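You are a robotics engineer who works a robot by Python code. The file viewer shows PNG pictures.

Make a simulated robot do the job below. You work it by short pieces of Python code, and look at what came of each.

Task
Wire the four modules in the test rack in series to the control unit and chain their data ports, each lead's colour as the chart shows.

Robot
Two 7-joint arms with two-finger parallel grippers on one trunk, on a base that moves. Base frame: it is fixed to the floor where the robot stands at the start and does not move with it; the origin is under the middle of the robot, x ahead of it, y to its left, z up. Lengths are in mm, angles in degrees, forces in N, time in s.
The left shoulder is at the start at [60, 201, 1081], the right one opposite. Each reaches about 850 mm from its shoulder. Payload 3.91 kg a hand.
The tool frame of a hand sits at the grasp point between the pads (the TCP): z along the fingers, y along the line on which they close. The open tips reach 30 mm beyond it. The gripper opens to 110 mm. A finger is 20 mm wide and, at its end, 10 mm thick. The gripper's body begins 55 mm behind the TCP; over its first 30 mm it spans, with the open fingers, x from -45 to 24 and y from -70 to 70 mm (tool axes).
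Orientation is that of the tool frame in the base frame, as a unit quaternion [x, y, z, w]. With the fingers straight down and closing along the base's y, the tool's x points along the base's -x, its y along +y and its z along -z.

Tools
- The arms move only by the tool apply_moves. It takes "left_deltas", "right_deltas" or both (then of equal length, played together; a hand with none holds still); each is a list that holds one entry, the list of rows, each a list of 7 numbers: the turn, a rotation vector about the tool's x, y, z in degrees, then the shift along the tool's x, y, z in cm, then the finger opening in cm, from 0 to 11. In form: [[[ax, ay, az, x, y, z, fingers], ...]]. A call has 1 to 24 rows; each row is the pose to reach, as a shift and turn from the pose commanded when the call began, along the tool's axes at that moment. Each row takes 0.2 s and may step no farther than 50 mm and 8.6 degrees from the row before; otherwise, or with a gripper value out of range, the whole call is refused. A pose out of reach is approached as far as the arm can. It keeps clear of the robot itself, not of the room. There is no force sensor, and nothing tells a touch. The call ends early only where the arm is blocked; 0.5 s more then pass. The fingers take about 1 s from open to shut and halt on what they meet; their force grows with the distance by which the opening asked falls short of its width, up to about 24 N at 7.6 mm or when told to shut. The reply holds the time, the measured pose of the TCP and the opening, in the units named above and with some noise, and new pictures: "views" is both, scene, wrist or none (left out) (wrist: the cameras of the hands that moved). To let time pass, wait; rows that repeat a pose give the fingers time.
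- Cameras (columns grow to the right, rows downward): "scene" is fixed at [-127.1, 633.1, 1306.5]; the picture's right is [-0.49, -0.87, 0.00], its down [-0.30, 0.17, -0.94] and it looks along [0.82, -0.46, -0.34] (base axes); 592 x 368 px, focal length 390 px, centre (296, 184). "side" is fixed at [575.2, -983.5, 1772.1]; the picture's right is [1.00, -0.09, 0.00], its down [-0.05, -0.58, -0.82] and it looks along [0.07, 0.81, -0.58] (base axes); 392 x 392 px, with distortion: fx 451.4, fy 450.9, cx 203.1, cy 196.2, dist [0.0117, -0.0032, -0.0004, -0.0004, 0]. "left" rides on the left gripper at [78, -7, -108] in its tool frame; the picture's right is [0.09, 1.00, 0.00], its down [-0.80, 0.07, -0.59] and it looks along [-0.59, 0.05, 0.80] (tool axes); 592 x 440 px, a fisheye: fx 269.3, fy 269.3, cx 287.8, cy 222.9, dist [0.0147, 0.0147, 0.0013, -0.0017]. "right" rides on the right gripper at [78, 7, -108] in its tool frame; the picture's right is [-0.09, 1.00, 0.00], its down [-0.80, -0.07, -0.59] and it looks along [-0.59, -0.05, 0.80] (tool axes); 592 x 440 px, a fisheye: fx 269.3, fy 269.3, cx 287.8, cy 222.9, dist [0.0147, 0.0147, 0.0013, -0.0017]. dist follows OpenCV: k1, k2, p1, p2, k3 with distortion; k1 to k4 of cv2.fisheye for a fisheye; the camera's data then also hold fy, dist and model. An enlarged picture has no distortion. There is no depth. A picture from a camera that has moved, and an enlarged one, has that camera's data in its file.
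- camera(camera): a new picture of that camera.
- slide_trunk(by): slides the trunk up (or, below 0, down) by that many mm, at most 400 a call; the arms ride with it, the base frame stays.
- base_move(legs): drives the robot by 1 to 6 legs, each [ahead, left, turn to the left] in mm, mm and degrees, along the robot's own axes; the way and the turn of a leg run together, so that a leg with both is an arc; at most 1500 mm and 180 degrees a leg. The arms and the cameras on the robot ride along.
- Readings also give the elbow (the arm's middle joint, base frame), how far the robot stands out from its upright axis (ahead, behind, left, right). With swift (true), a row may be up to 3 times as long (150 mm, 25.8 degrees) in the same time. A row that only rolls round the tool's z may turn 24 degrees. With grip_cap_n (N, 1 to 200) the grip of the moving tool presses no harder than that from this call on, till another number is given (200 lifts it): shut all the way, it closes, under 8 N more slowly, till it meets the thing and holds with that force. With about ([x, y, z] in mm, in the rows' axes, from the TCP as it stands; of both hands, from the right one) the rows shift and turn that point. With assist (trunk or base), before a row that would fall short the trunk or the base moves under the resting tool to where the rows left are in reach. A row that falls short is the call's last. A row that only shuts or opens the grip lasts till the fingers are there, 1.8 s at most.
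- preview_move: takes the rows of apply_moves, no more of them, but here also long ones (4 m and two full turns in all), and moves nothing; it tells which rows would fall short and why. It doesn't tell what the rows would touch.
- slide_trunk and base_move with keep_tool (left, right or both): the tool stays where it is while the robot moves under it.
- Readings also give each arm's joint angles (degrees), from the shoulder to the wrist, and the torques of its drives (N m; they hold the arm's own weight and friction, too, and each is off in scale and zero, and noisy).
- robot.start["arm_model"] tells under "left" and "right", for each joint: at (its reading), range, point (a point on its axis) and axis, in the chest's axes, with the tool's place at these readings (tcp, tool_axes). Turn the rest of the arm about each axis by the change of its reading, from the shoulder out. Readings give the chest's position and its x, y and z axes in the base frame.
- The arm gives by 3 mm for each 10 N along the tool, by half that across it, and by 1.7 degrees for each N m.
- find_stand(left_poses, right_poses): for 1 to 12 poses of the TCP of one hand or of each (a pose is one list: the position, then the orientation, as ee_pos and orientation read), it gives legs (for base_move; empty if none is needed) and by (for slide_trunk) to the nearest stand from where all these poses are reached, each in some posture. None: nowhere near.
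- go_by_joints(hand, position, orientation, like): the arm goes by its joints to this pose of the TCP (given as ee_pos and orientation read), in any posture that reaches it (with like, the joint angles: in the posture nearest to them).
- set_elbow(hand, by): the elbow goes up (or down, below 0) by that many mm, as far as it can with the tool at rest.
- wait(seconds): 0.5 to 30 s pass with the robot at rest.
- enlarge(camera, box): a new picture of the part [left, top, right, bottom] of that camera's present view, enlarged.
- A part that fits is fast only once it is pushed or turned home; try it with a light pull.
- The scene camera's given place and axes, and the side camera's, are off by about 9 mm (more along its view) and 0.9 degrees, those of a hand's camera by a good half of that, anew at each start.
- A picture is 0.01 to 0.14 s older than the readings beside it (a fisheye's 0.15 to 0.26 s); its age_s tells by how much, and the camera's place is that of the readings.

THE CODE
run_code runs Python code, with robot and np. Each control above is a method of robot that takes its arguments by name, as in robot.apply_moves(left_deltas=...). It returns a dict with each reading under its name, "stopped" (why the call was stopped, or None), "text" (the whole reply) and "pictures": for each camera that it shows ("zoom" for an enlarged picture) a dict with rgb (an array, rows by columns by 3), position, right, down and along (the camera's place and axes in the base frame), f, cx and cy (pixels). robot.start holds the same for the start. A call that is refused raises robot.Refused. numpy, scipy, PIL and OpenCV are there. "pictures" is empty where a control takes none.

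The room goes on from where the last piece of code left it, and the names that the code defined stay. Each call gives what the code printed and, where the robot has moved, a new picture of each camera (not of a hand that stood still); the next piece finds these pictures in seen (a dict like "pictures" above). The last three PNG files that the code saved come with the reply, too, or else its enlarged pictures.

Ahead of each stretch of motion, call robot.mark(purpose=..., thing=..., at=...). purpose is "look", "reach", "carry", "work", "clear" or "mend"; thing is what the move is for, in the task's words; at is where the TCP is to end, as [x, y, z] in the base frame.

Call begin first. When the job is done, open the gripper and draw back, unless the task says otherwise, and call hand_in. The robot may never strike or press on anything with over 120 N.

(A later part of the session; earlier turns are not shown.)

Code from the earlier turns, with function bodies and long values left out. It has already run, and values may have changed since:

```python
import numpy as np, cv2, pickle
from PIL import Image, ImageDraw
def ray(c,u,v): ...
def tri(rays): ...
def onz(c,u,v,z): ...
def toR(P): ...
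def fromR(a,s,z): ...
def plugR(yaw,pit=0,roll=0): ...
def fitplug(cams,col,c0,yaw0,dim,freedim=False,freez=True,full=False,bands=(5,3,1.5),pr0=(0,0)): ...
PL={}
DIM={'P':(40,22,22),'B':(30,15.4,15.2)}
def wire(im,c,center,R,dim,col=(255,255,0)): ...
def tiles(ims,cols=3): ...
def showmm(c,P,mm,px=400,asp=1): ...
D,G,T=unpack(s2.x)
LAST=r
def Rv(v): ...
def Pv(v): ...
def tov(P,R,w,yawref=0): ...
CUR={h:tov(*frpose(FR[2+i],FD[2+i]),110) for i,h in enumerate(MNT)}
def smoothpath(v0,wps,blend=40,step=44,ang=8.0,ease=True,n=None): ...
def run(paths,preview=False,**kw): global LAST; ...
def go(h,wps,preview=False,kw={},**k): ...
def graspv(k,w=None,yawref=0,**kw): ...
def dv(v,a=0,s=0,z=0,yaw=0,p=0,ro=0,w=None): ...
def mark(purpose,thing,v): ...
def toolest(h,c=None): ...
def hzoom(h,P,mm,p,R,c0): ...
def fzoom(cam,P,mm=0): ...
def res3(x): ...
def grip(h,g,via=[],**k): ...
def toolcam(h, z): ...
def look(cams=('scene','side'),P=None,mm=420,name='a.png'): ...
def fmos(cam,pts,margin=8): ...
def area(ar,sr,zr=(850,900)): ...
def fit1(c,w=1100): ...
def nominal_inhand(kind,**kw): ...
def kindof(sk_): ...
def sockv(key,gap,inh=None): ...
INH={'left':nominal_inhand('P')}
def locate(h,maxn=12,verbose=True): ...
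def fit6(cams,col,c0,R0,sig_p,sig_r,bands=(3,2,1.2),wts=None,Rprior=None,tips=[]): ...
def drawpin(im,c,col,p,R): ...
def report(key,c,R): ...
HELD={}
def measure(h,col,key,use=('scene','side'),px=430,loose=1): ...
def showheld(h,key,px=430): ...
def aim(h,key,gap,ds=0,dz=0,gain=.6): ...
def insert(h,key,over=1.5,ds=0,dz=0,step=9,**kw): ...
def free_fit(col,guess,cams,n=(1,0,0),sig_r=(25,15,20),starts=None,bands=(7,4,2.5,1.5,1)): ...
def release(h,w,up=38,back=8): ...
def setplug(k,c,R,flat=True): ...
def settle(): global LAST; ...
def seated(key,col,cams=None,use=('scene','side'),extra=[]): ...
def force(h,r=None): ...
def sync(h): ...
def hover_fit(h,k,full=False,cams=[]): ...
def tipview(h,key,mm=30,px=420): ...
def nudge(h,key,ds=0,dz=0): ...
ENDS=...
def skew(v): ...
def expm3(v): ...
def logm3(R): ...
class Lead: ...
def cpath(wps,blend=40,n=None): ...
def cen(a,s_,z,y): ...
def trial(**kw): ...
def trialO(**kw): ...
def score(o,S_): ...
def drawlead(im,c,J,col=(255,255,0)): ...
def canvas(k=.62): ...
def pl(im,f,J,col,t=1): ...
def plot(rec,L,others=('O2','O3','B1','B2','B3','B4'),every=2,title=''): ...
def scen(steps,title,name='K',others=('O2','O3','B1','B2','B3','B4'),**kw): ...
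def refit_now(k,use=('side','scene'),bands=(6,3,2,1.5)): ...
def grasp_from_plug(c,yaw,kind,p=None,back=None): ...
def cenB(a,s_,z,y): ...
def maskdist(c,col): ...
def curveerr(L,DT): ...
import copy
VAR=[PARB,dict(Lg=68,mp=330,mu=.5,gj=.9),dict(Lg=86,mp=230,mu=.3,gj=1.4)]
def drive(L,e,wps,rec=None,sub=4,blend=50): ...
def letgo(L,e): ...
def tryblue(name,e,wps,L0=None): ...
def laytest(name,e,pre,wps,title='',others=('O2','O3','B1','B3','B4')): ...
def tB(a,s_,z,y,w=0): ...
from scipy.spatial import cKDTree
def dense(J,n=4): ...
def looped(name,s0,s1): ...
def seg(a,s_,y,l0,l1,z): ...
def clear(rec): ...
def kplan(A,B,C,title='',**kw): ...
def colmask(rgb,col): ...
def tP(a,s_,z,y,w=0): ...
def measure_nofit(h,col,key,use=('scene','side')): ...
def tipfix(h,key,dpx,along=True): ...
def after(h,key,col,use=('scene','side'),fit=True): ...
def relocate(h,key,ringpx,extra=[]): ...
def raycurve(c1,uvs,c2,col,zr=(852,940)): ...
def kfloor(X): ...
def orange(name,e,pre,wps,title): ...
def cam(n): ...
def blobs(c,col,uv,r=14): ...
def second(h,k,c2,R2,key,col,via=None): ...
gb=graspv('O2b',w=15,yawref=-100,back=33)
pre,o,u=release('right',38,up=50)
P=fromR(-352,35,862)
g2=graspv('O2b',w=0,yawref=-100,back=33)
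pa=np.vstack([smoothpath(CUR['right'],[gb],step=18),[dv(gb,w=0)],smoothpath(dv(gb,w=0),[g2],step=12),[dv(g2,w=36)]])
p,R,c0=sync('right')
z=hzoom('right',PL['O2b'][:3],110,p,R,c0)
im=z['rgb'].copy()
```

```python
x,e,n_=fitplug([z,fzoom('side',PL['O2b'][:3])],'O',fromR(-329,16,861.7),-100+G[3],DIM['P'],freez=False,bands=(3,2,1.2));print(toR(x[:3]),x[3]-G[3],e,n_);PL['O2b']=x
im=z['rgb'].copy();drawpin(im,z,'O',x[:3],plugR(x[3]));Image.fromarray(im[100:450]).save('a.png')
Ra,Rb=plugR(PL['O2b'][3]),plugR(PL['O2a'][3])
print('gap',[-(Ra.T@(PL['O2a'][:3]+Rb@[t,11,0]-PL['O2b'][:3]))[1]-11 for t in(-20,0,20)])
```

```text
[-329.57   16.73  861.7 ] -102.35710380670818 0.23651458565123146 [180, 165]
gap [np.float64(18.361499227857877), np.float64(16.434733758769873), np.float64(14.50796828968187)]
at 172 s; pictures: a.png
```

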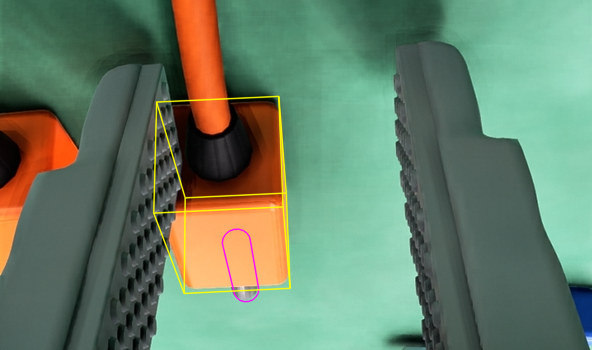

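```python
CUR['right']=tov(p,R,36,-100);g=graspv('O2b',w=29,yawref=-100);gb=graspv('O2b',w=29,yawref=-100,back=34)
pa=np.vstack([smoothpath(CUR['right'],[gb],step=6,ease=False),[gb],smoothpath(gb,[g],step=14),[dv(g,w=0)]])
mark('reach','orange lead',g)
r=run({'right':pa},views='none');assert 18<r['right_width']<24
INH['right']=nominal_inhand('P');v=sockv('2-',12);mark('carry','orange lead',v)
wps=[dv(g,z=120,yaw=4,w=0),tP(-310,-10,1190,-80),tP(-200,-90,1220,-25),tP(-15,-95,1200,22)]
r=go('right',wps,blend=70,step=32,kw=dict(views='none'));settle()
```

```text
right read [-325.86   31.89  883.8  -102.13   28.13   -0.02   20.8 ] diff [ 0.77  1.68 -0.08  0.22  0.13 -0.02] q [-56  65 -17  91 -14  65 156] elbow [-454.  -14. 1304.]
["right joints allow a turn about the tool's z of: [50.0, -360.0]"]
right read [ -27.93  -97.56 1222.2    21.98   27.85   -0.12   20.8 ] diff [-0.04  2.65  0.   -0.02 -0.15 -0.12] q [-18  41   2  44 -18  73  -5] elbow [-414. -223. 1342.]
["right joints allow a turn about the tool's z of: [190.0, -170.0]"]
at 181 s; pictures: scene, right, side
```

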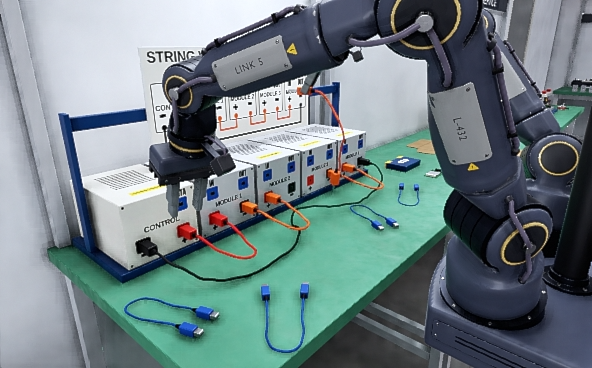

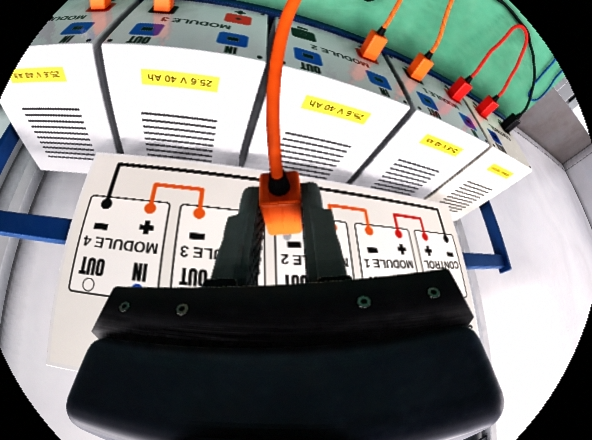

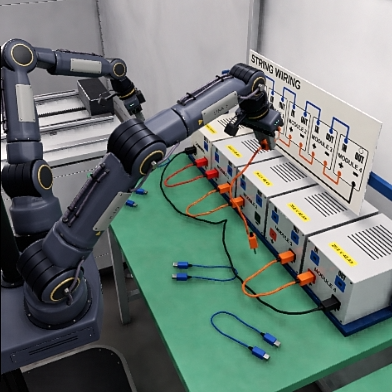

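```python
s1,s2_=cam('scene'),cam('side');P,e=tri([ray(s1,334,176),ray(s2_,*blobs(s2_,'O',(252,240),11))]);print(toR(P),e)
assert -120<toR(P)[0]<-45 and -190<toR(P)[1]<-110
r=go('right',[tP(-10,-90,1130,24),tP(-32,-88,1065,24),tP(-66,-82,1025,20),tP(-68,-60,932,10),v],blend=[30,25,25,14],step=26,kw=dict(views='none'));settle()
e=measure('right','O','2-');tipview('right','2-')
```

```text
[ -91.34 -151.43  939.66] [9.09041749152216, 9.090417491522217]
right read [-75.85 -49.26 936.9    0.11  27.95  -0.23  20.8 ] diff [-0.55  0.72 -1.09  0.11 -0.05 -0.23] q [-34  54 -22  86 -24  25  38] elbow [-399. -129. 1320.]
["right joints allow a turn about the tool's z of: [200.0, -240.0]"]
locate ['3+', '3BL', '1BR', '3BR', '4BL'] shift [ 1.08 -0.04 -0.72  0.11 -0.05 -0.14] rms 0.39
fit [-0.29  0.08  0.91 -0.21  1.82 -0.82] [(153, 0.22), (190, 0.18), (260, 0.24)]
2-: tip a,s,z [-11.25  -0.6   -1.43]  yaw -0.72 nose-down 1.87 roll -0.37
at 187 s; pictures: scene, right, side, a.png, c.png
```

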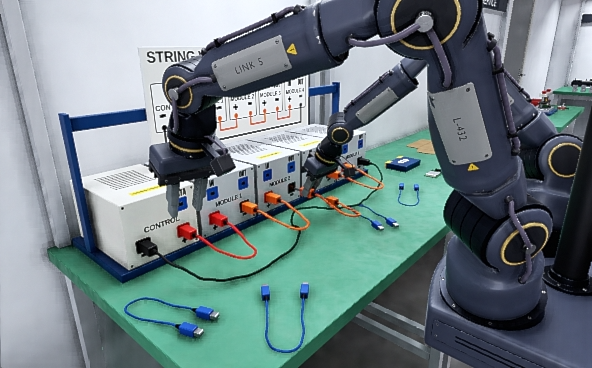

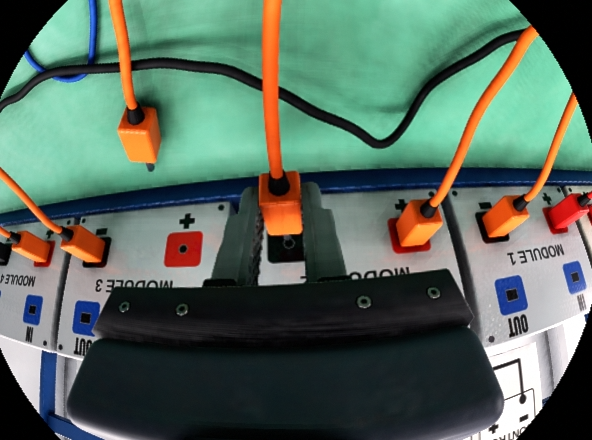

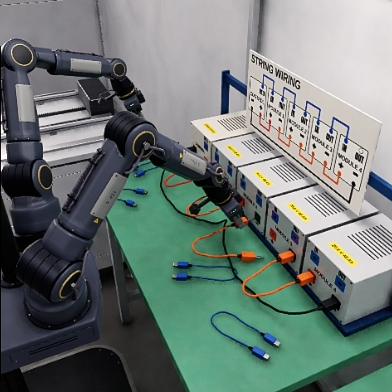

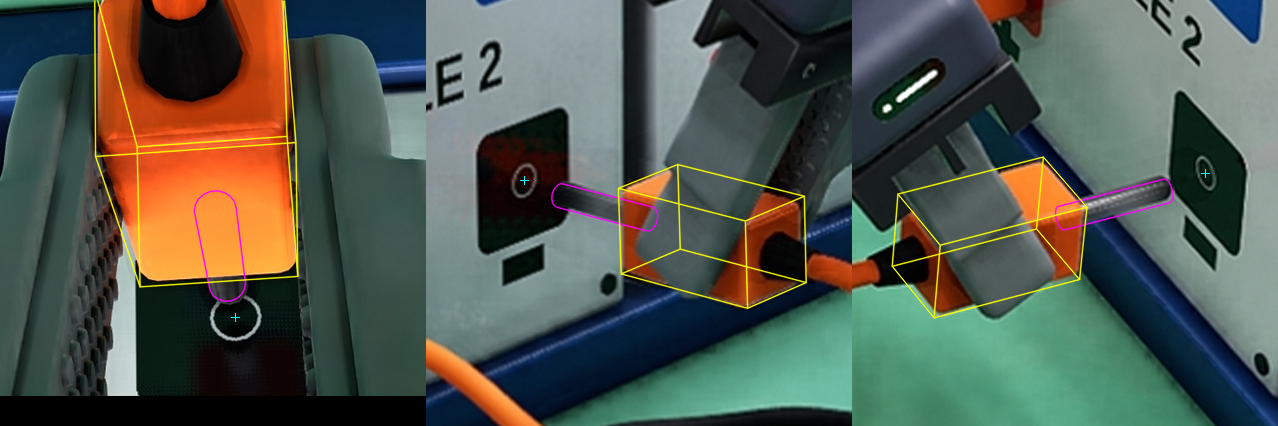

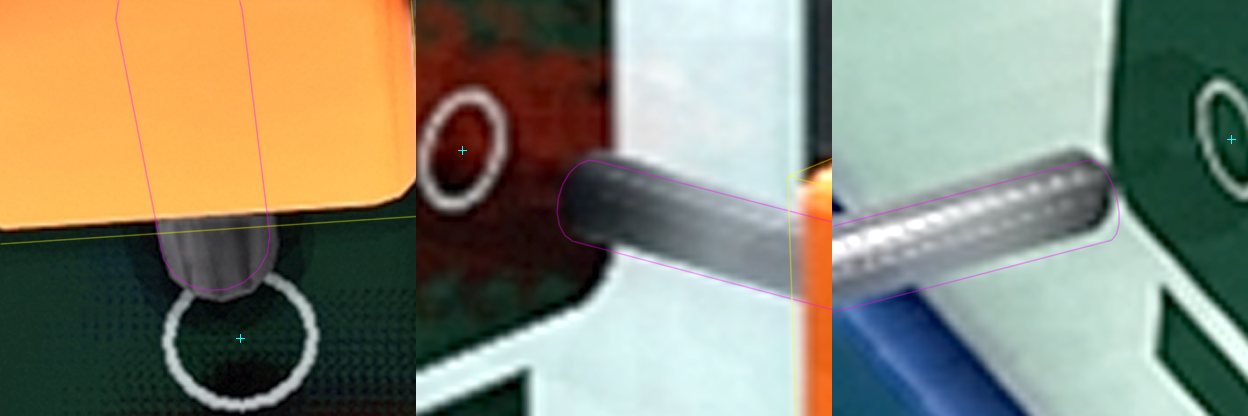

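```python
tipfix('right','2-',[(4,13),(0,-9),(0,-12)])
r=insert('right','2-',over=7.5,views='none');print(LAST['right_joint torques']);settle()
after('right','2-','O')
H=HELD['right'];s2_=cam('side');P=onz(s2_,*blobs(s2_,'O',(255,257),11),865);print(toR(P))
c2,R2=free_fit('O',[*toR(P),-25,8],[hzoom('right',P,90,H['p'],H['R'],H['c0']),fzoom('side',P),fzoom('scene',P)],starts=[(0,0,0),(0,0,20),(0,0,-20)])
```

```text
tip offset [-0.04  0.18  0.83] res [-0.01  0.03 -0.09 -0.08 -0.07  0.12]
2-: tip a,s,z [-11.28  -0.42  -0.61]  yaw -0.61 nose-down 1.39 roll -0.37
right read [-33.8  -48.85 937.6    0.25  27.96  -0.15  20.8 ] diff [-7.51  1.2   0.75 -0.28 -0.92 -0.  ] q [-28  58 -19  75 -23  30  34] elbow [-371. -139. 1300.]
["right joints allow a turn about the tool's z of: [190.0, -230.0]"]
[-6.04, -23.7, -1.13, -13.54, -0.9, -2.34, -0.01]
locate ['2BR', '3+', '3BL', '1BR', '3BR'] shift [-7.35  0.06  0.53 -0.25 -0.64 -0.06] rms 0.64
2-: tip a,s,z [29.41 -0.24 -0.18]  yaw -0.46 nose-down 1.09 roll -0.43
[ -71.96 -149.06  865.  ]
plug at [ -71.56 -151.55  864.92] yaw,nose-down,roll [-37.51  10.51  -0.82] [(159, 0.21), (176, 0.26), (180, 0.18)]
at 190 s; pictures: scene, right, side, b.png, a.png
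```

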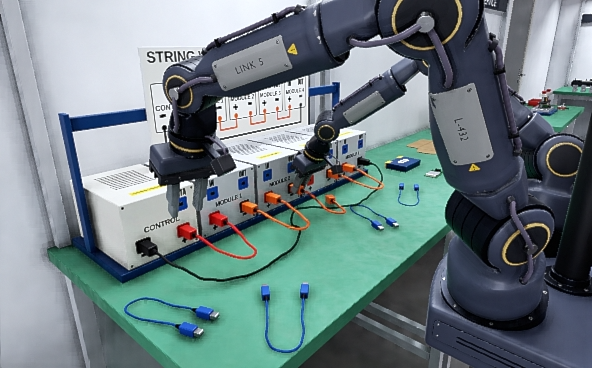

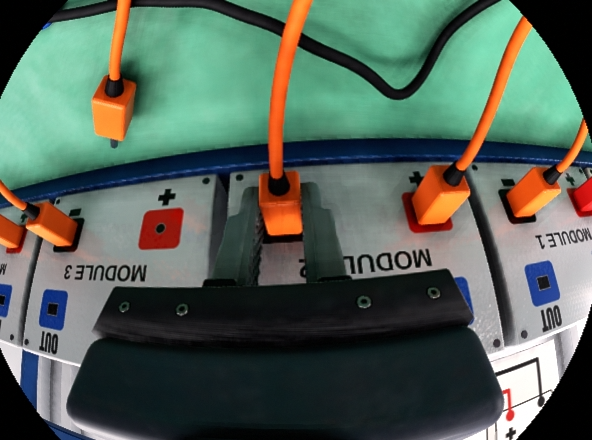

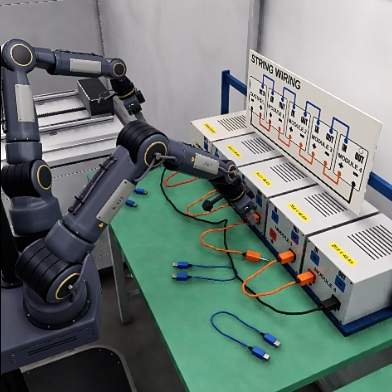

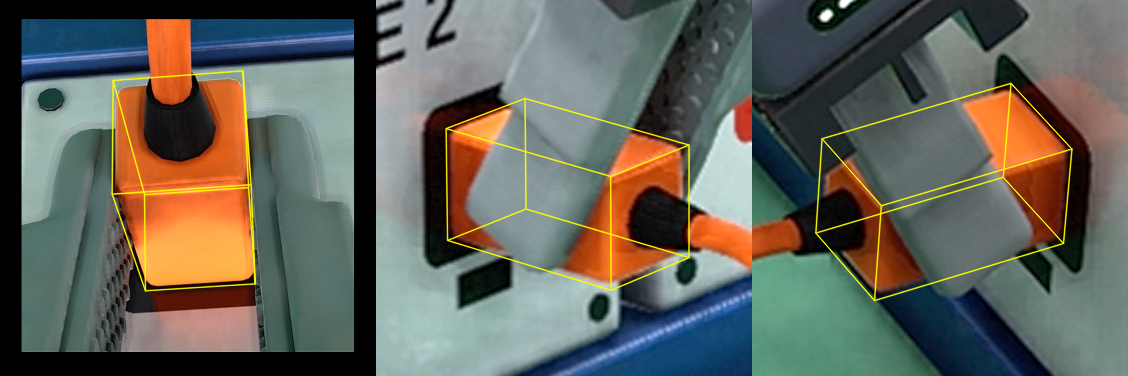

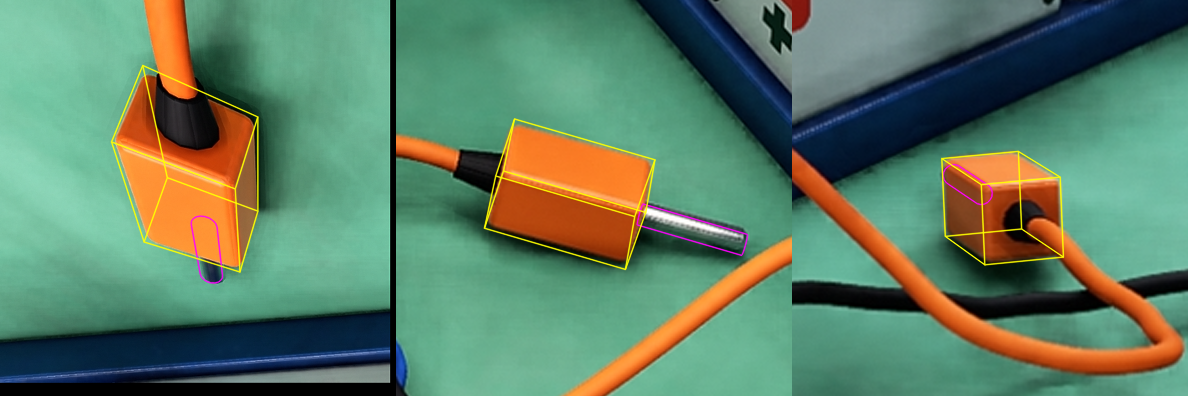

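```python
PP=22
second('right','O2a',c2,R2,'3+','O')
PP=28
```

```text
[ -80.37 -144.78  884.26  -37.51   22.      0.     38.  ]
right read [ -82.23 -142.98  885.    -37.46   21.81    0.1    21.4 ] diff [-1.86  1.8   0.74  0.05 -0.19  0.1 ] q [-31  60 -32  82 -16  33  63] elbow [-372. -122. 1289.]
["right joints allow a turn about the tool's z of: [160.0, -260.0]"]
right read [ -77.44 -138.87  932.2    -0.     32.77   -0.09   21.3 ] diff [-1.49  1.11 -0.6  -0.    0.26 -0.09] q [-26  47 -24  95 -31  12  36] elbow [-400. -181. 1335.]
["right joints allow a turn about the tool's z of: [220.0, -240.0]"]
locate ['3BL', '2BR', '3BR', '2BL', '1BR'] shift [-0.32  0.78  0.75 -0.06  0.18 -0.01] rms 0.48
fit [ 0.64  0.08 -0.31  0.24  0.73 -0.66] [(151, 0.23), (289, 0.18), (255, 0.23)]
3+: tip a,s,z [-11.64   0.23   0.01]  yaw -0.72 nose-down 0.55 roll 0.23
at 196 s; pictures: scene, right, side, a.png, c.png
```

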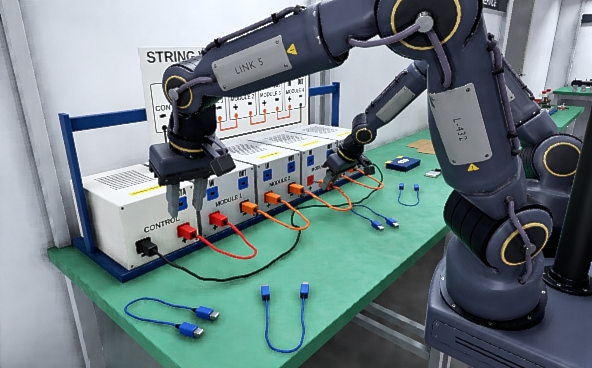

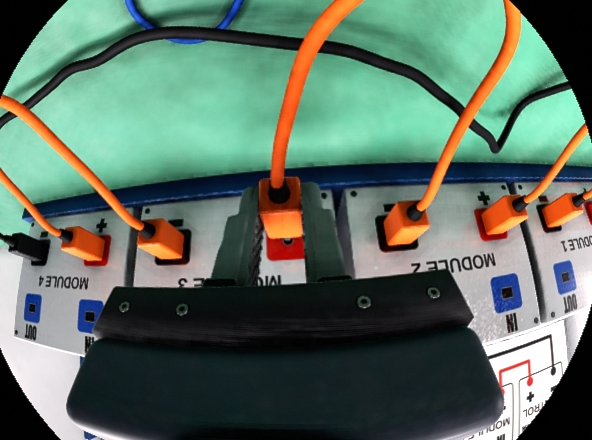

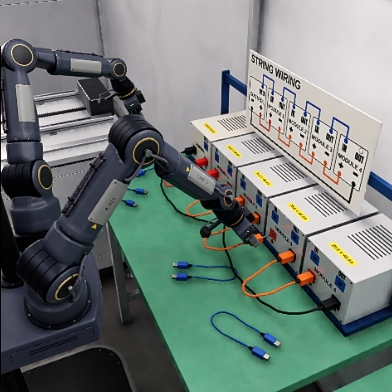

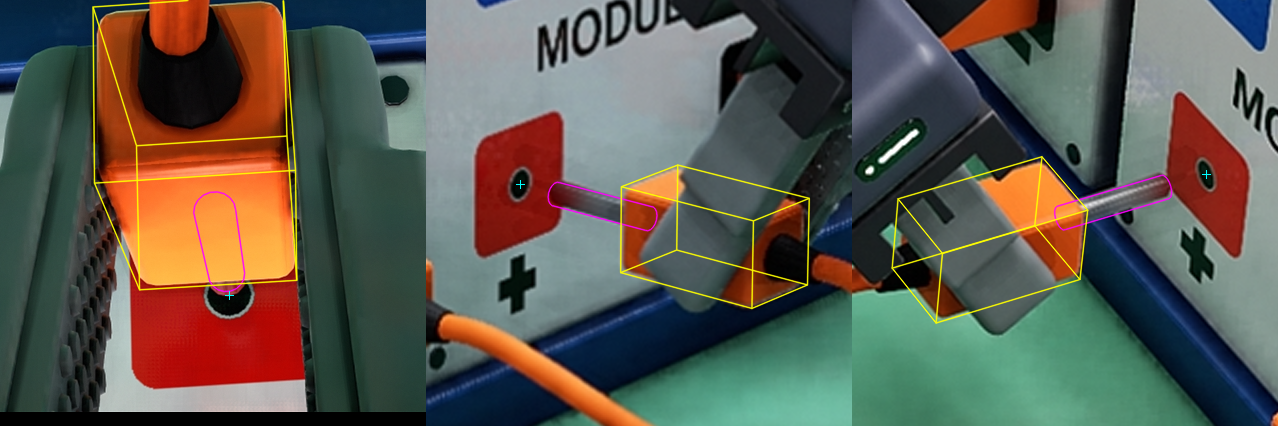

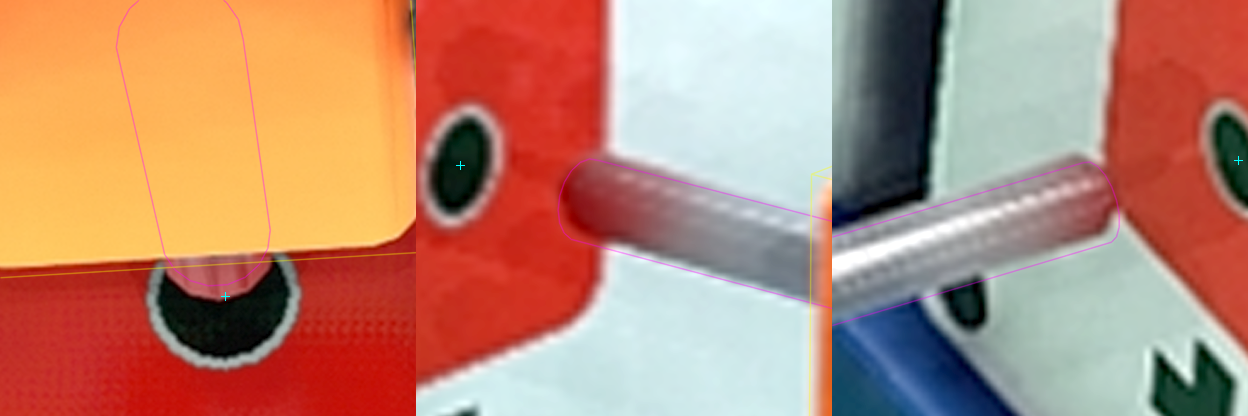

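```python
tipfix('right','3+',[(1,12),(0,-6),(0,-6)])
r=insert('right','3+',over=7.5,views='none');print(LAST['right_joint torques']);settle()
after('right','3+','O')
for k in('B3a','B3b','B4b','B1a','B1b','B2a','B2b'):refit_now(k,use=('scene',) if k[1] in'12' else('side',))
PL['B4a'][:3]=fromR(-178,-420,858.3);PL['B4a'][3]=-66+G[3];refit_now('B4a',use=('side',),bands=(8,5,3,1.5));
```

```text
tip offset [-0.02  0.03  0.57] res [ 0.01 -0.12 -0.   -0.1   0.01 -0.03]
3+: tip a,s,z [-11.66   0.26   0.58]  yaw -0.70 nose-down 0.22 roll 0.23
right read [ -35.67 -139.53  933.2     0.31   31.94   -0.15   21.3 ] diff [-8.01  0.41  0.38 -0.05 -0.88 -0.15] q [-19  51 -17  84 -30  19  31] elbow [-378. -194. 1312.]
["right joints allow a turn about the tool's z of: [210.0, -230.0]"]
[-5.04, -23.1, -0.39, -12.84, -0.67, -2.18, -0.05]
locate ['3BL', '2BR', '3BR', '2BL'] shift [-7.7  -0.11  0.36 -0.03 -0.67 -0.12] rms 0.68
3+: tip a,s,z [29.09 -0.18 -0.4 ]  yaw -0.31 nose-down 0.76 roll 0.09
B3a [-270.88  -91.88  858.3 ] 152.5 moved [0.02 0.79] 0.17 [196]
B3b [-291.71 -134.6   858.3 ] 154.0 moved [0.03 0.41] 0.19 [203]
B4b [-223.21 -441.76  858.3 ] -60.0 moved [0.6  0.93] 0.19 [204]
B1a [-237.81  485.18  858.3 ] -161.4 moved [ 0.01 -0.28] 0.09 [179]
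B1b [-222.24  439.72  858.3 ] -161.5 moved [ 0.23 -0.29] 0.1 [170]
B2a [-262.86  323.49  858.3 ] -41.4 moved [-0.    0.02] 0.11 [179]
B2b [-317.2  268.1  858.3] -53.8 moved [ 0.02 -0.01] 0.14 [177]
B4a [-178.42 -419.87  858.3 ] -66.5 moved [-0.42  0.13] 0.19 [189]
at 199 s; pictures: scene, right, side, b.png
```

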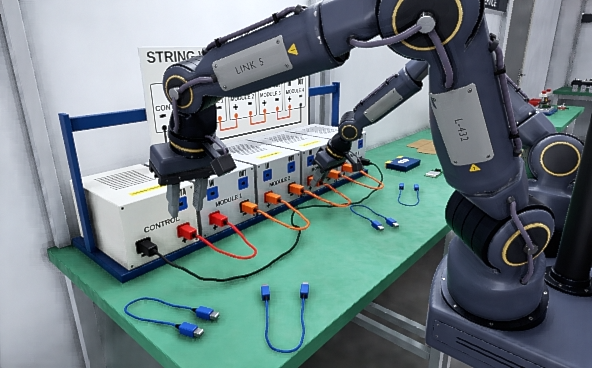

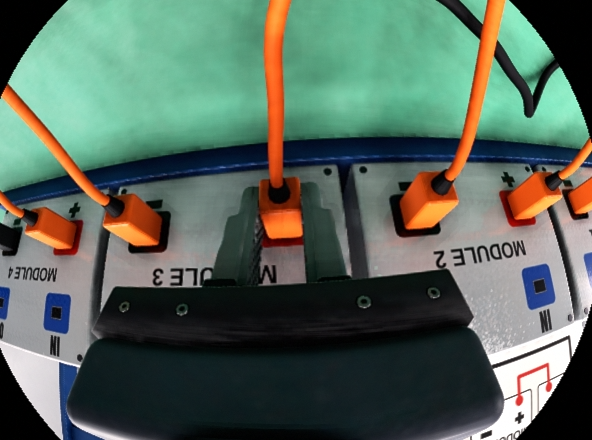

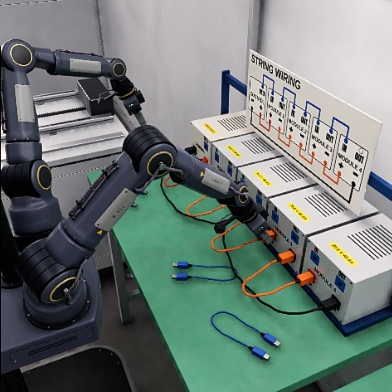

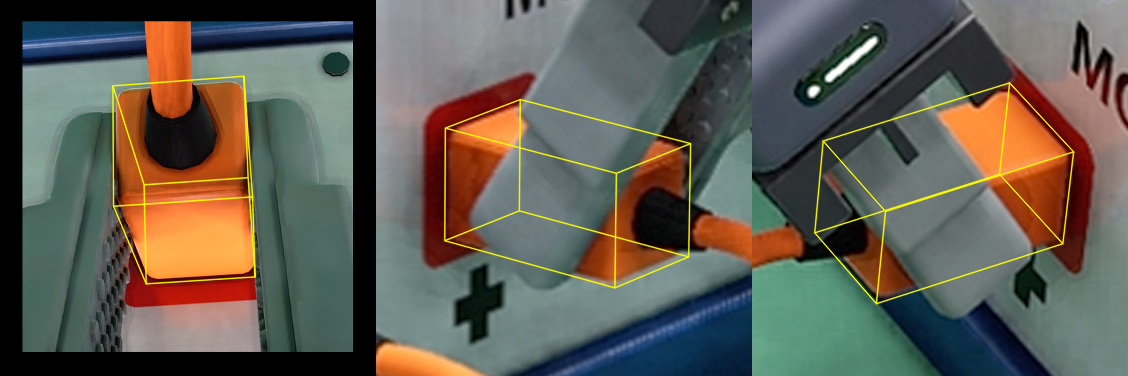

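```python
def cur(k):return np.r_[toR(PL[k][:3]),PL[k][3]-G[3]]
def placed(name,P_):
    L=Lead(name,**P_);a,b=[cur(k) for k in ENDS[name]];a0,b0=L.state(0)[:4],L.state(1)[:4]
    a[3]=(a[3]-a0[3]+180)%360-180+a0[3];b[3]=(b[3]-b0[3]+180)%360-180+b0[3]
    L.move({0:cpath([a0,a],n=12),1:cpath([b0,b],n=12)},sub=2);L.relax(8);L.hold={};L.relax(8);return L
def handpts(v,w=16):
    P=[]
    def box(x,y,z,st=12):
        g=np.meshgrid(*[np.linspace(a,b,max(2,int((b-a)/st)+1)) for a,b in(x,y,z)]);P.append(np.stack([q.ravel() for q in g],1))
    box((-10,10),(-w/2-10,w/2+10),(6,30),6);box((-10,10),(-w/2-16,w/2+16),(-55,6),8);box((-25,25),(-62,62),(-118,-55));box((-45,-24),(-25,25),(-125,-75));box((60,112),(-28,28),(-150,-95))
    t=np.radians(np.arange(0,360,20));P.append(np.array([[52*np.cos(a),52*np.sin(a),z] for a in t for z in np.arange(-255,-115,14)]))
    return toR(np.vstack(P)@Rv(v).T+Pv(v))
def handgap(vl,vr):return round(float(cKDTree(handpts(vl)).query(handpts(vr))[0].min()))
for P_ in VAR:
    L=placed('B2',P_);print('start',L.state(0).round(),L.state(1).round())
    drive(L,1,[[-312,255,880,-50],[-300,165,885,-35]]);st=L.state(0);print('  mate',st.round(),'gap',handgap(tB(*st[:4]),tB(-300,165,885,-35)))
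print(handgap(tB(-15,140,981,0),tB(-60,-15,990,0)),handgap(tB(-15,140,981,0),tB(-60,-30,990,0)))
g=graspv('B2b');print(g)
pre,o,u=release('right',38,up=50)
pa=np.vstack([pre,smoothpath(o,[u,[-200,30,1030,-20,22,0,32],dv(g,z=95,s=-25,a=10,yaw=5),dv(g,z=25),g],blend=[25,80,45,15])])
run({'right':pa},preview=True);
```

```text
start [-263.  324.  858.  -38.   -0.    0.] [-316.  268.  858.  -49.   -0.    0.]
  mate [-258.  332.  858.   12.   -0.    0.] gap 1
start [-267.  328.  858.   -5.   -0.    0.] [-312.  261.  858.  -26.   -0.    0.]
  mate [-266.  329.  858.    0.   -0.    0.] gap 16
start [-263.  324.  858.  -40.   -1.    0.] [-317.  268.  858.  -51.   -1.    0.]
  mate [-258.  331.  858.   14.   -0.   -0.] gap 2
31 46
[-323.29  276.44  883.92  -53.84   18.      0.     32.  ]
18 rows: every row is in reach
at 199 s; pictures: scene, side
```

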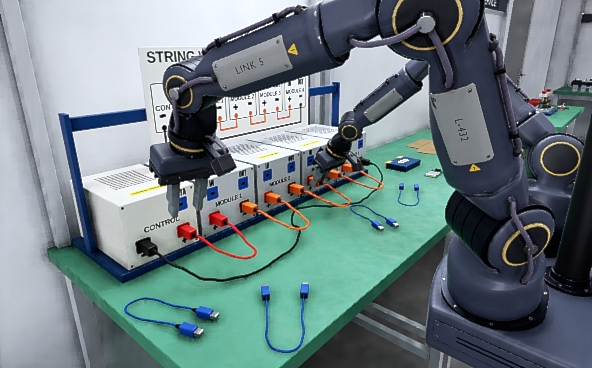

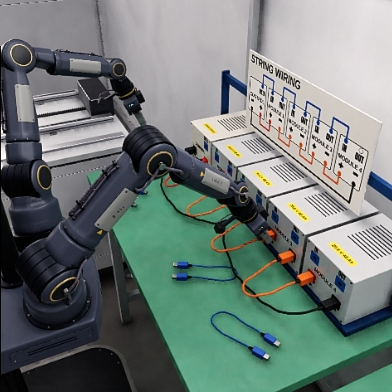

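```python
print('waiting gap',handgap(CUR['left'],g),handgap(CUR['left'],dv(g,z=95,s=-25,a=10,yaw=5)))
LS=[placed('B2',P_) for P_ in VAR]
for tg in([-290,135,885,0],[-240,140,885,-10],[-320,135,885,5],[-270,120,890,-10]):
    o_=[]
    for L0 in LS:
        L=copy.deepcopy(L0);drive(L,1,[[-312,255,880,-50],tg]);st=L.state(0);o_.append((st[[0,1,3,5]].round(),handgap(tB(*st[:4]),tB(*tg))))
    print(tg,o_)
```

```text
waiting gap 51 68
[-290, 135, 885, 0] [(array([-266.,  332.,   38.,   -0.]), 24), (array([-270.,  334.,   32.,    0.]), 42), (array([-274.,  318.,   35.,   -0.]), 23)]
[-240, 140, 885, -10] [(array([-260.,  336.,   43.,   -0.]), 16), (array([-267.,  335.,   35.,    0.]), 24), (array([-260.,  334.,   43.,   -0.]), 13)]
[-320, 135, 885, 5] [(array([-271.,  327.,   36.,    0.]), 18), (array([-271.,  331.,   30.,    0.]), 35), (array([-291.,  303.,   31.,   -0.]), 17)]
[-270, 120, 890, -10] [(array([-263.,  334.,   44.,   -0.]), 33), (array([-269.,  335.,   38.,    0.]), 43), (array([-266.,  324.,   42.,   -1.]), 29)]
at 199 s; pictures: none, as the robot has not moved
```

```python
mark('reach','blue lead',g)
pa=np.vstack([pre,smoothpath(o,[u,[-200,30,1030,-20,22,0,32],dv(g,z=95,s=-25,a=10,yaw=5),dv(g,z=30)],blend=[25,80,45])])
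r=run({'right':pa},views='none')
p,R,c0=sync('right');CUR['right']=tov(p,R,32)
r=run({'right':grip('right',g,step=20)},views='none');assert 12<r['right_width']<18
tg=tB(-272,125,890,5);mark('carry','blue lead',tg)
r=go('right',[dv(g,z=22,s=-12,a=5,w=0),tg],blend=20,step=26,kw=dict(views='none'));settle()
def refind(k,guess,use=('scene',),extra=[]):
    cams=[fzoom(u,fromR(guess[0],guess[1],858)) for u in use]+extra
    c2,R2=free_fit('B',[guess[0],guess[1],858.3,guess[2]],cams,starts=[(0,0,0),(-20,0,0),(20,0,0)],sig_r=(12,5,25),bands=(9,5,3,2,1.2));return c2,R2
s1=cam('scene')
```

```text
right read [-325.11  278.67  913.    -53.75   18.15   -0.37   32.  ] diff [-1.81  2.23 -0.92  0.1   0.15 -0.37] q [-72  83 -21  49  -3  75 117] elbow [-519.   84. 1228.]
["right joints allow a turn about the tool's z of: [60.0, -310.0]"]
sync [-1.52  0.99 -0.42  0.06  0.11 -0.25]
right read [-322.62  275.85  885.2   -53.9    17.54    0.07   14.9 ] diff [ 0.68 -0.59  1.28 -0.06 -0.46  0.07] q [-71  85 -21  50  -3  72 117] elbow [-513.   89. 1215.]
["right joints allow a turn about the tool's z of: [60.0, -310.0]"]
right read [-281.74  122.9   915.2     5.04   17.85    0.3    14.9 ] diff [ 0.22 -1.22 -0.4   0.04 -0.15  0.3 ] q [-59  56 -15  99 -25  31  64] elbow [-481.  -41. 1344.]
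["right joints allow a turn about the tool's z of: [170.0, -270.0]"]
at 208 s; pictures: scene, right, side
```

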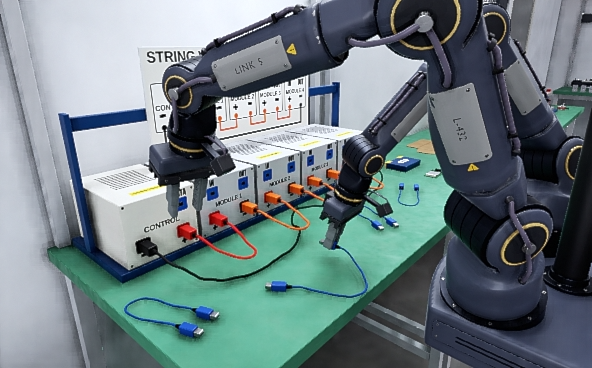

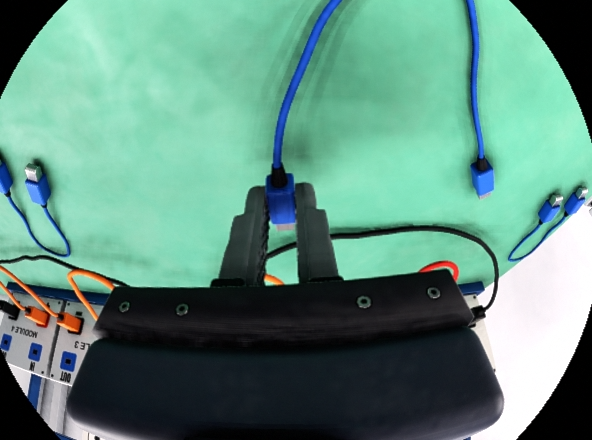

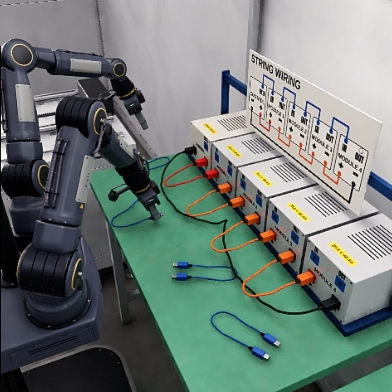

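```python
P=toR(onz(s1,*blobs(s1,'B',(278,286),10),858.3));print(P)
c2,R2=refind('B2a',[P[0],P[1],45]);setplug('B2a',c2,R2)
for dy in(0,-10,-20):
    g=graspv('B2a');v=np.array(tB(*cur('B2a')[:3],cur('B2a')[3]+dy));print(dy,handgap(v,CUR['right']),handgap(v,tB(-272,125,890,25)),handgap(v,tB(-262,105,890,20)))
```

```text
[-265.79  289.16  858.3 ]
plug at [-267.86  290.18  858.76] yaw,nose-down,roll [37.74 -0.67 -2.33] [(190, 0.07)]
0 12 26 38
-10 19 25 43
-20 27 33 55
at 208 s; pictures: a.png
```

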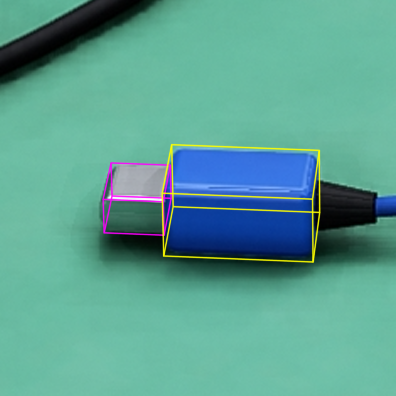

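```python
yw=cur('B2a')[3]-12;P_,R_=grasp_from_plug(PL['B2a'][:3],yw+G[3],'B');g=tov(P_,R_,36)
p,R,c0=sync('left');CUR['left']=tov(p,R,32)
vr=dv(CUR['right'],s=-6,yaw=10,ro=12);print(handgap(g,vr))
pl_=smoothpath(CUR['left'],[dv(g,z=100,s=30,yaw=-8),dv(g,z=25),g],blend=[45,15],step=34)
pr_=smoothpath(CUR['right'],[vr],n=4)
run({'left':pl_,'right':pr_},preview=True);
```

```text
sync [-1.46  0.39 -0.05 -0.1  -0.01 -0.01]
40
10 rows: every row is in reach
at 208 s; pictures: scene, side
```

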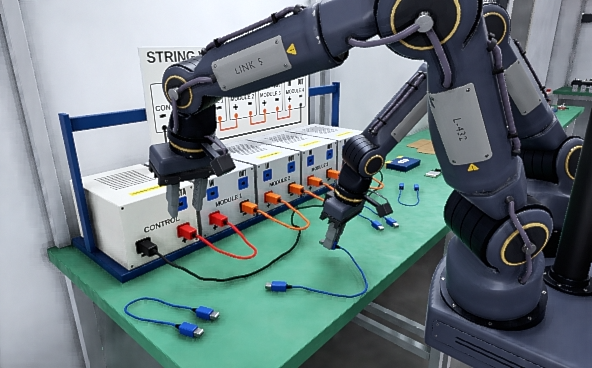

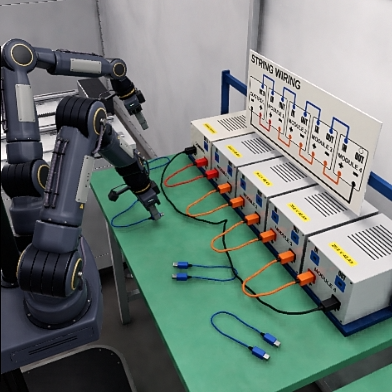

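```python
pl_=smoothpath(CUR['left'],[dv(g,z=100,s=30,yaw=-8),dv(g,z=28)],blend=[45],step=34)
mark('reach','blue lead',g)
r=run({'left':pl_,'right':pr_},views='none');settle()
x=hover_fit('left','B2a')
```

```text
left read [-275.33  284.26  913.1    25.61   17.89    0.11   36.2 ] diff [ 1.82 -1.44  1.18 -0.12 -0.11  0.11] q [ 23  23  17 126 -76  31  81] elbow [-499.  354. 1355.]
right read [-280.87  116.21  914.9    15.04   18.02   12.21   14.9 ] diff [ 1.1  -1.92 -0.7   0.04  0.02  0.21] q [-46  50  -6 106 -27  18  52] elbow [-445. -103. 1350.]
["left joints allow a turn about the tool's z of: [250.0, -220.0]", "right joints allow a turn about the tool's z of: [200.0, -260.0]"]
sync [ 1.25 -0.56  0.82 -0.16 -0.12  0.02]
B2a shift [ -9.07 -11.75   0.  ] 0.55 0.05609672292814344 [165]
at 211 s; pictures: scene, right, left, side, a.png
```

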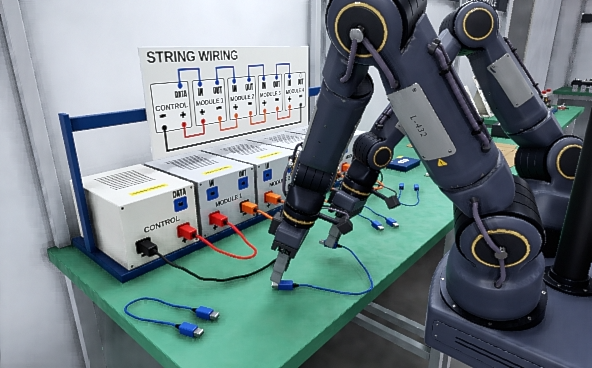

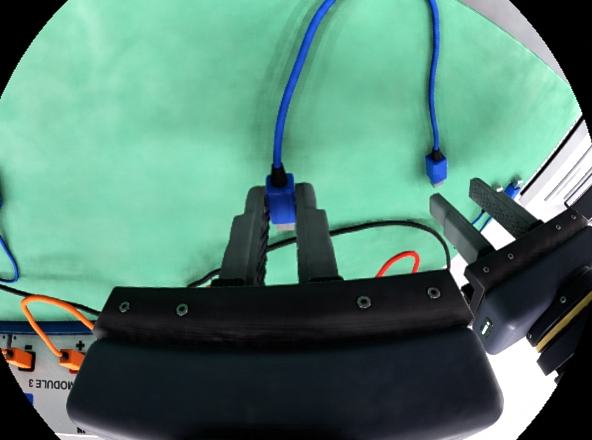

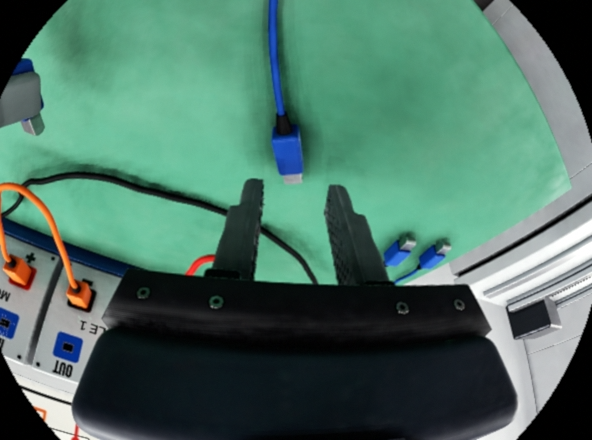

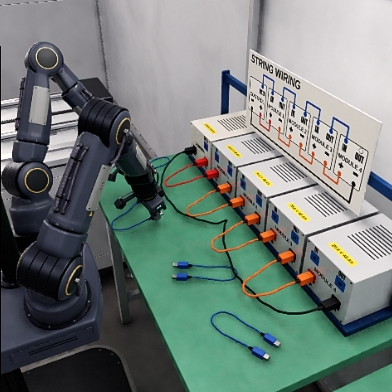

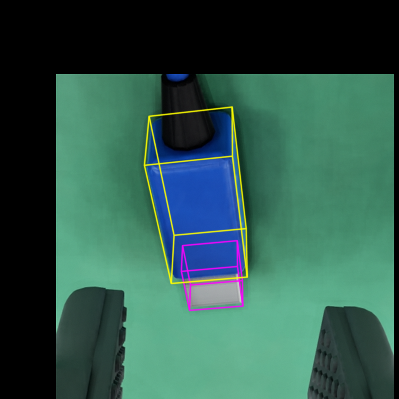

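```python
PL['B2a']=x;yw=cur('B2a')[3]-10;g=tov(*grasp_from_plug(x[:3],yw+G[3],'B'),36);print(handgap(g,CUR['right']))
r=run({'left':grip('left',g,via=[dv(g,z=18)],step=16,blend=8)},views='none');assert 12<r['left_width']<18
INH['left']=nominal_inhand('B');INH['right']=nominal_inhand('B');v=sockv('1O',10);print(v)
def both(wl,wr,preview=False,blend=50,step=34,**kw):
    n=max(len(smoothpath(CUR['left'],wl,blend=blend,step=step)),len(smoothpath(CUR['right'],wr,blend=blend,step=step)))
    ps={'left':smoothpath(CUR['left'],wl,blend=blend,step=step,n=n),'right':smoothpath(CUR['right'],wr,blend=blend,step=step,n=n)}
    print('gaps',[handgap(a,b) for a,b in zip(ps['left'],ps['right'])]);return run(ps,preview,**kw)
wl=[dv(g,z=110,yaw=-15,w=0),tB(-160,200,1045,0),dv(v,a=-20,z=10),v]
wr=[tB(-275,95,1000,10),tB(-195,15,1055,5),tB(-135,-28,1025,0),tB(-125,-28,1015,0)]
both(wl,wr,preview=True);
```

```text
29
left read [-286.55  275.02  884.3    28.48   17.83   -0.19   14.9 ] diff [-0.53  1.48  0.38  0.19 -0.17 -0.19] q [ 20  28  13 129 -88  31  98] elbow [-472.  354. 1343.]
["left joints allow a turn about the tool's z of: [270.0, -70.0]"]
[ -47.33  139.98 1006.41    0.     18.      0.      0.  ]
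gaps [32, 38, 43, 41, 39, 38, 40, 42, 44, 45, 45, 46, 48, 50]
14 rows: every row is in reach
at 213 s; pictures: scene, left, side
```

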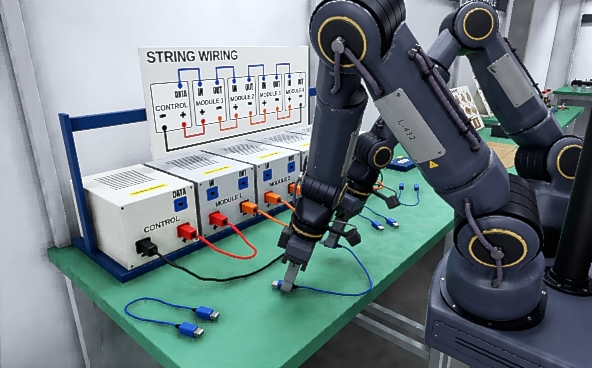

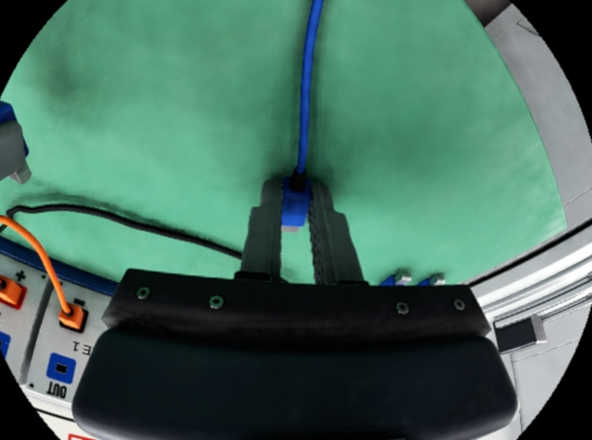

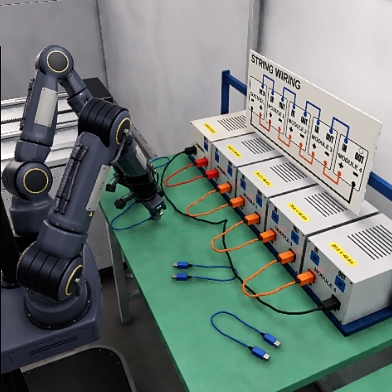

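```python
def inhand(h,use=('scene',),nom=None):
    p,R,c0=toolest(h);ci,Ri=nom or nominal_inhand('B');c=p+R@ci;Rp=R@Ri
    z=hzoom(h,c+Rp[:,0]*4,50,p,R,c0)
    c,Rp,x,q=fit6([z],'B',c,Rp,np.array([3,.3,.7]),np.array([.4,1.5,.4]),bands=(3,2,1.2,.8))
    print(h,'in hand',x,q);INH[h]=(R.T@(c-p),R.T@Rp);w=showmm(z,c+Rp[:,0]*5,46,420);im=w['rgb'].copy();drawpin(im,w,'B',c,Rp);return im[:416,:416]
Image.fromarray(tiles([inhand('left'),inhand('right')],2)).save('b.png')
v=sockv('1O',10,INH['left']);v[3:6]=[0,18,0];wl=[dv(g,z=110,yaw=-15,w=0),tB(-160,200,1045,0),dv(v,a=-20,z=10),v]
mark('carry','blue lead',v)
r=both(wl,wr,views='none');settle()
measure_nofit('left','B','1O')
```

```text
left in hand [ 2.27 -0.16 -0.47  0.06  0.08 -0.14] [(156, 0.08)]
right in hand [-2.14  0.05 -0.8  -0.12  0.04 -0.23] [(155, 0.15)]
gaps [32, 38, 43, 42, 39, 38, 40, 43, 44, 45, 45, 45, 48, 49]
left read [ -49.72  142.18 1005.5     0.27   18.11   -0.07   14.8 ] diff [-0.09  2.04 -1.36  0.27  0.11 -0.07] q [  6  48  29  73 -53  59  37] elbow [-373.  300. 1288.]
right read [-135.    -30.51 1041.8     0.43   17.92    0.18   14.9 ] diff [ 0.   -2.51  1.2   0.43 -0.08  0.18] q [-35  40 -12  84 -23  50  36] elbow [-447. -175. 1366.]
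["left joints allow a turn about the tool's z of: [210.0, -190.0]", "right joints allow a turn about the tool's z of: [190.0, -230.0]"]
locate ['2I', '1I', '1BR', '2O', '2BL', '0D'] shift [ 0.92  0.23 -0.6   0.29  0.17 -0.08] rms 0.41
1O: tip a,s,z [-9.04  0.32 -0.54]  yaw 0.15 nose-down -0.08 roll -0.01
at 217 s; pictures: scene, right, left, side, b.png, a.png, c.png
```

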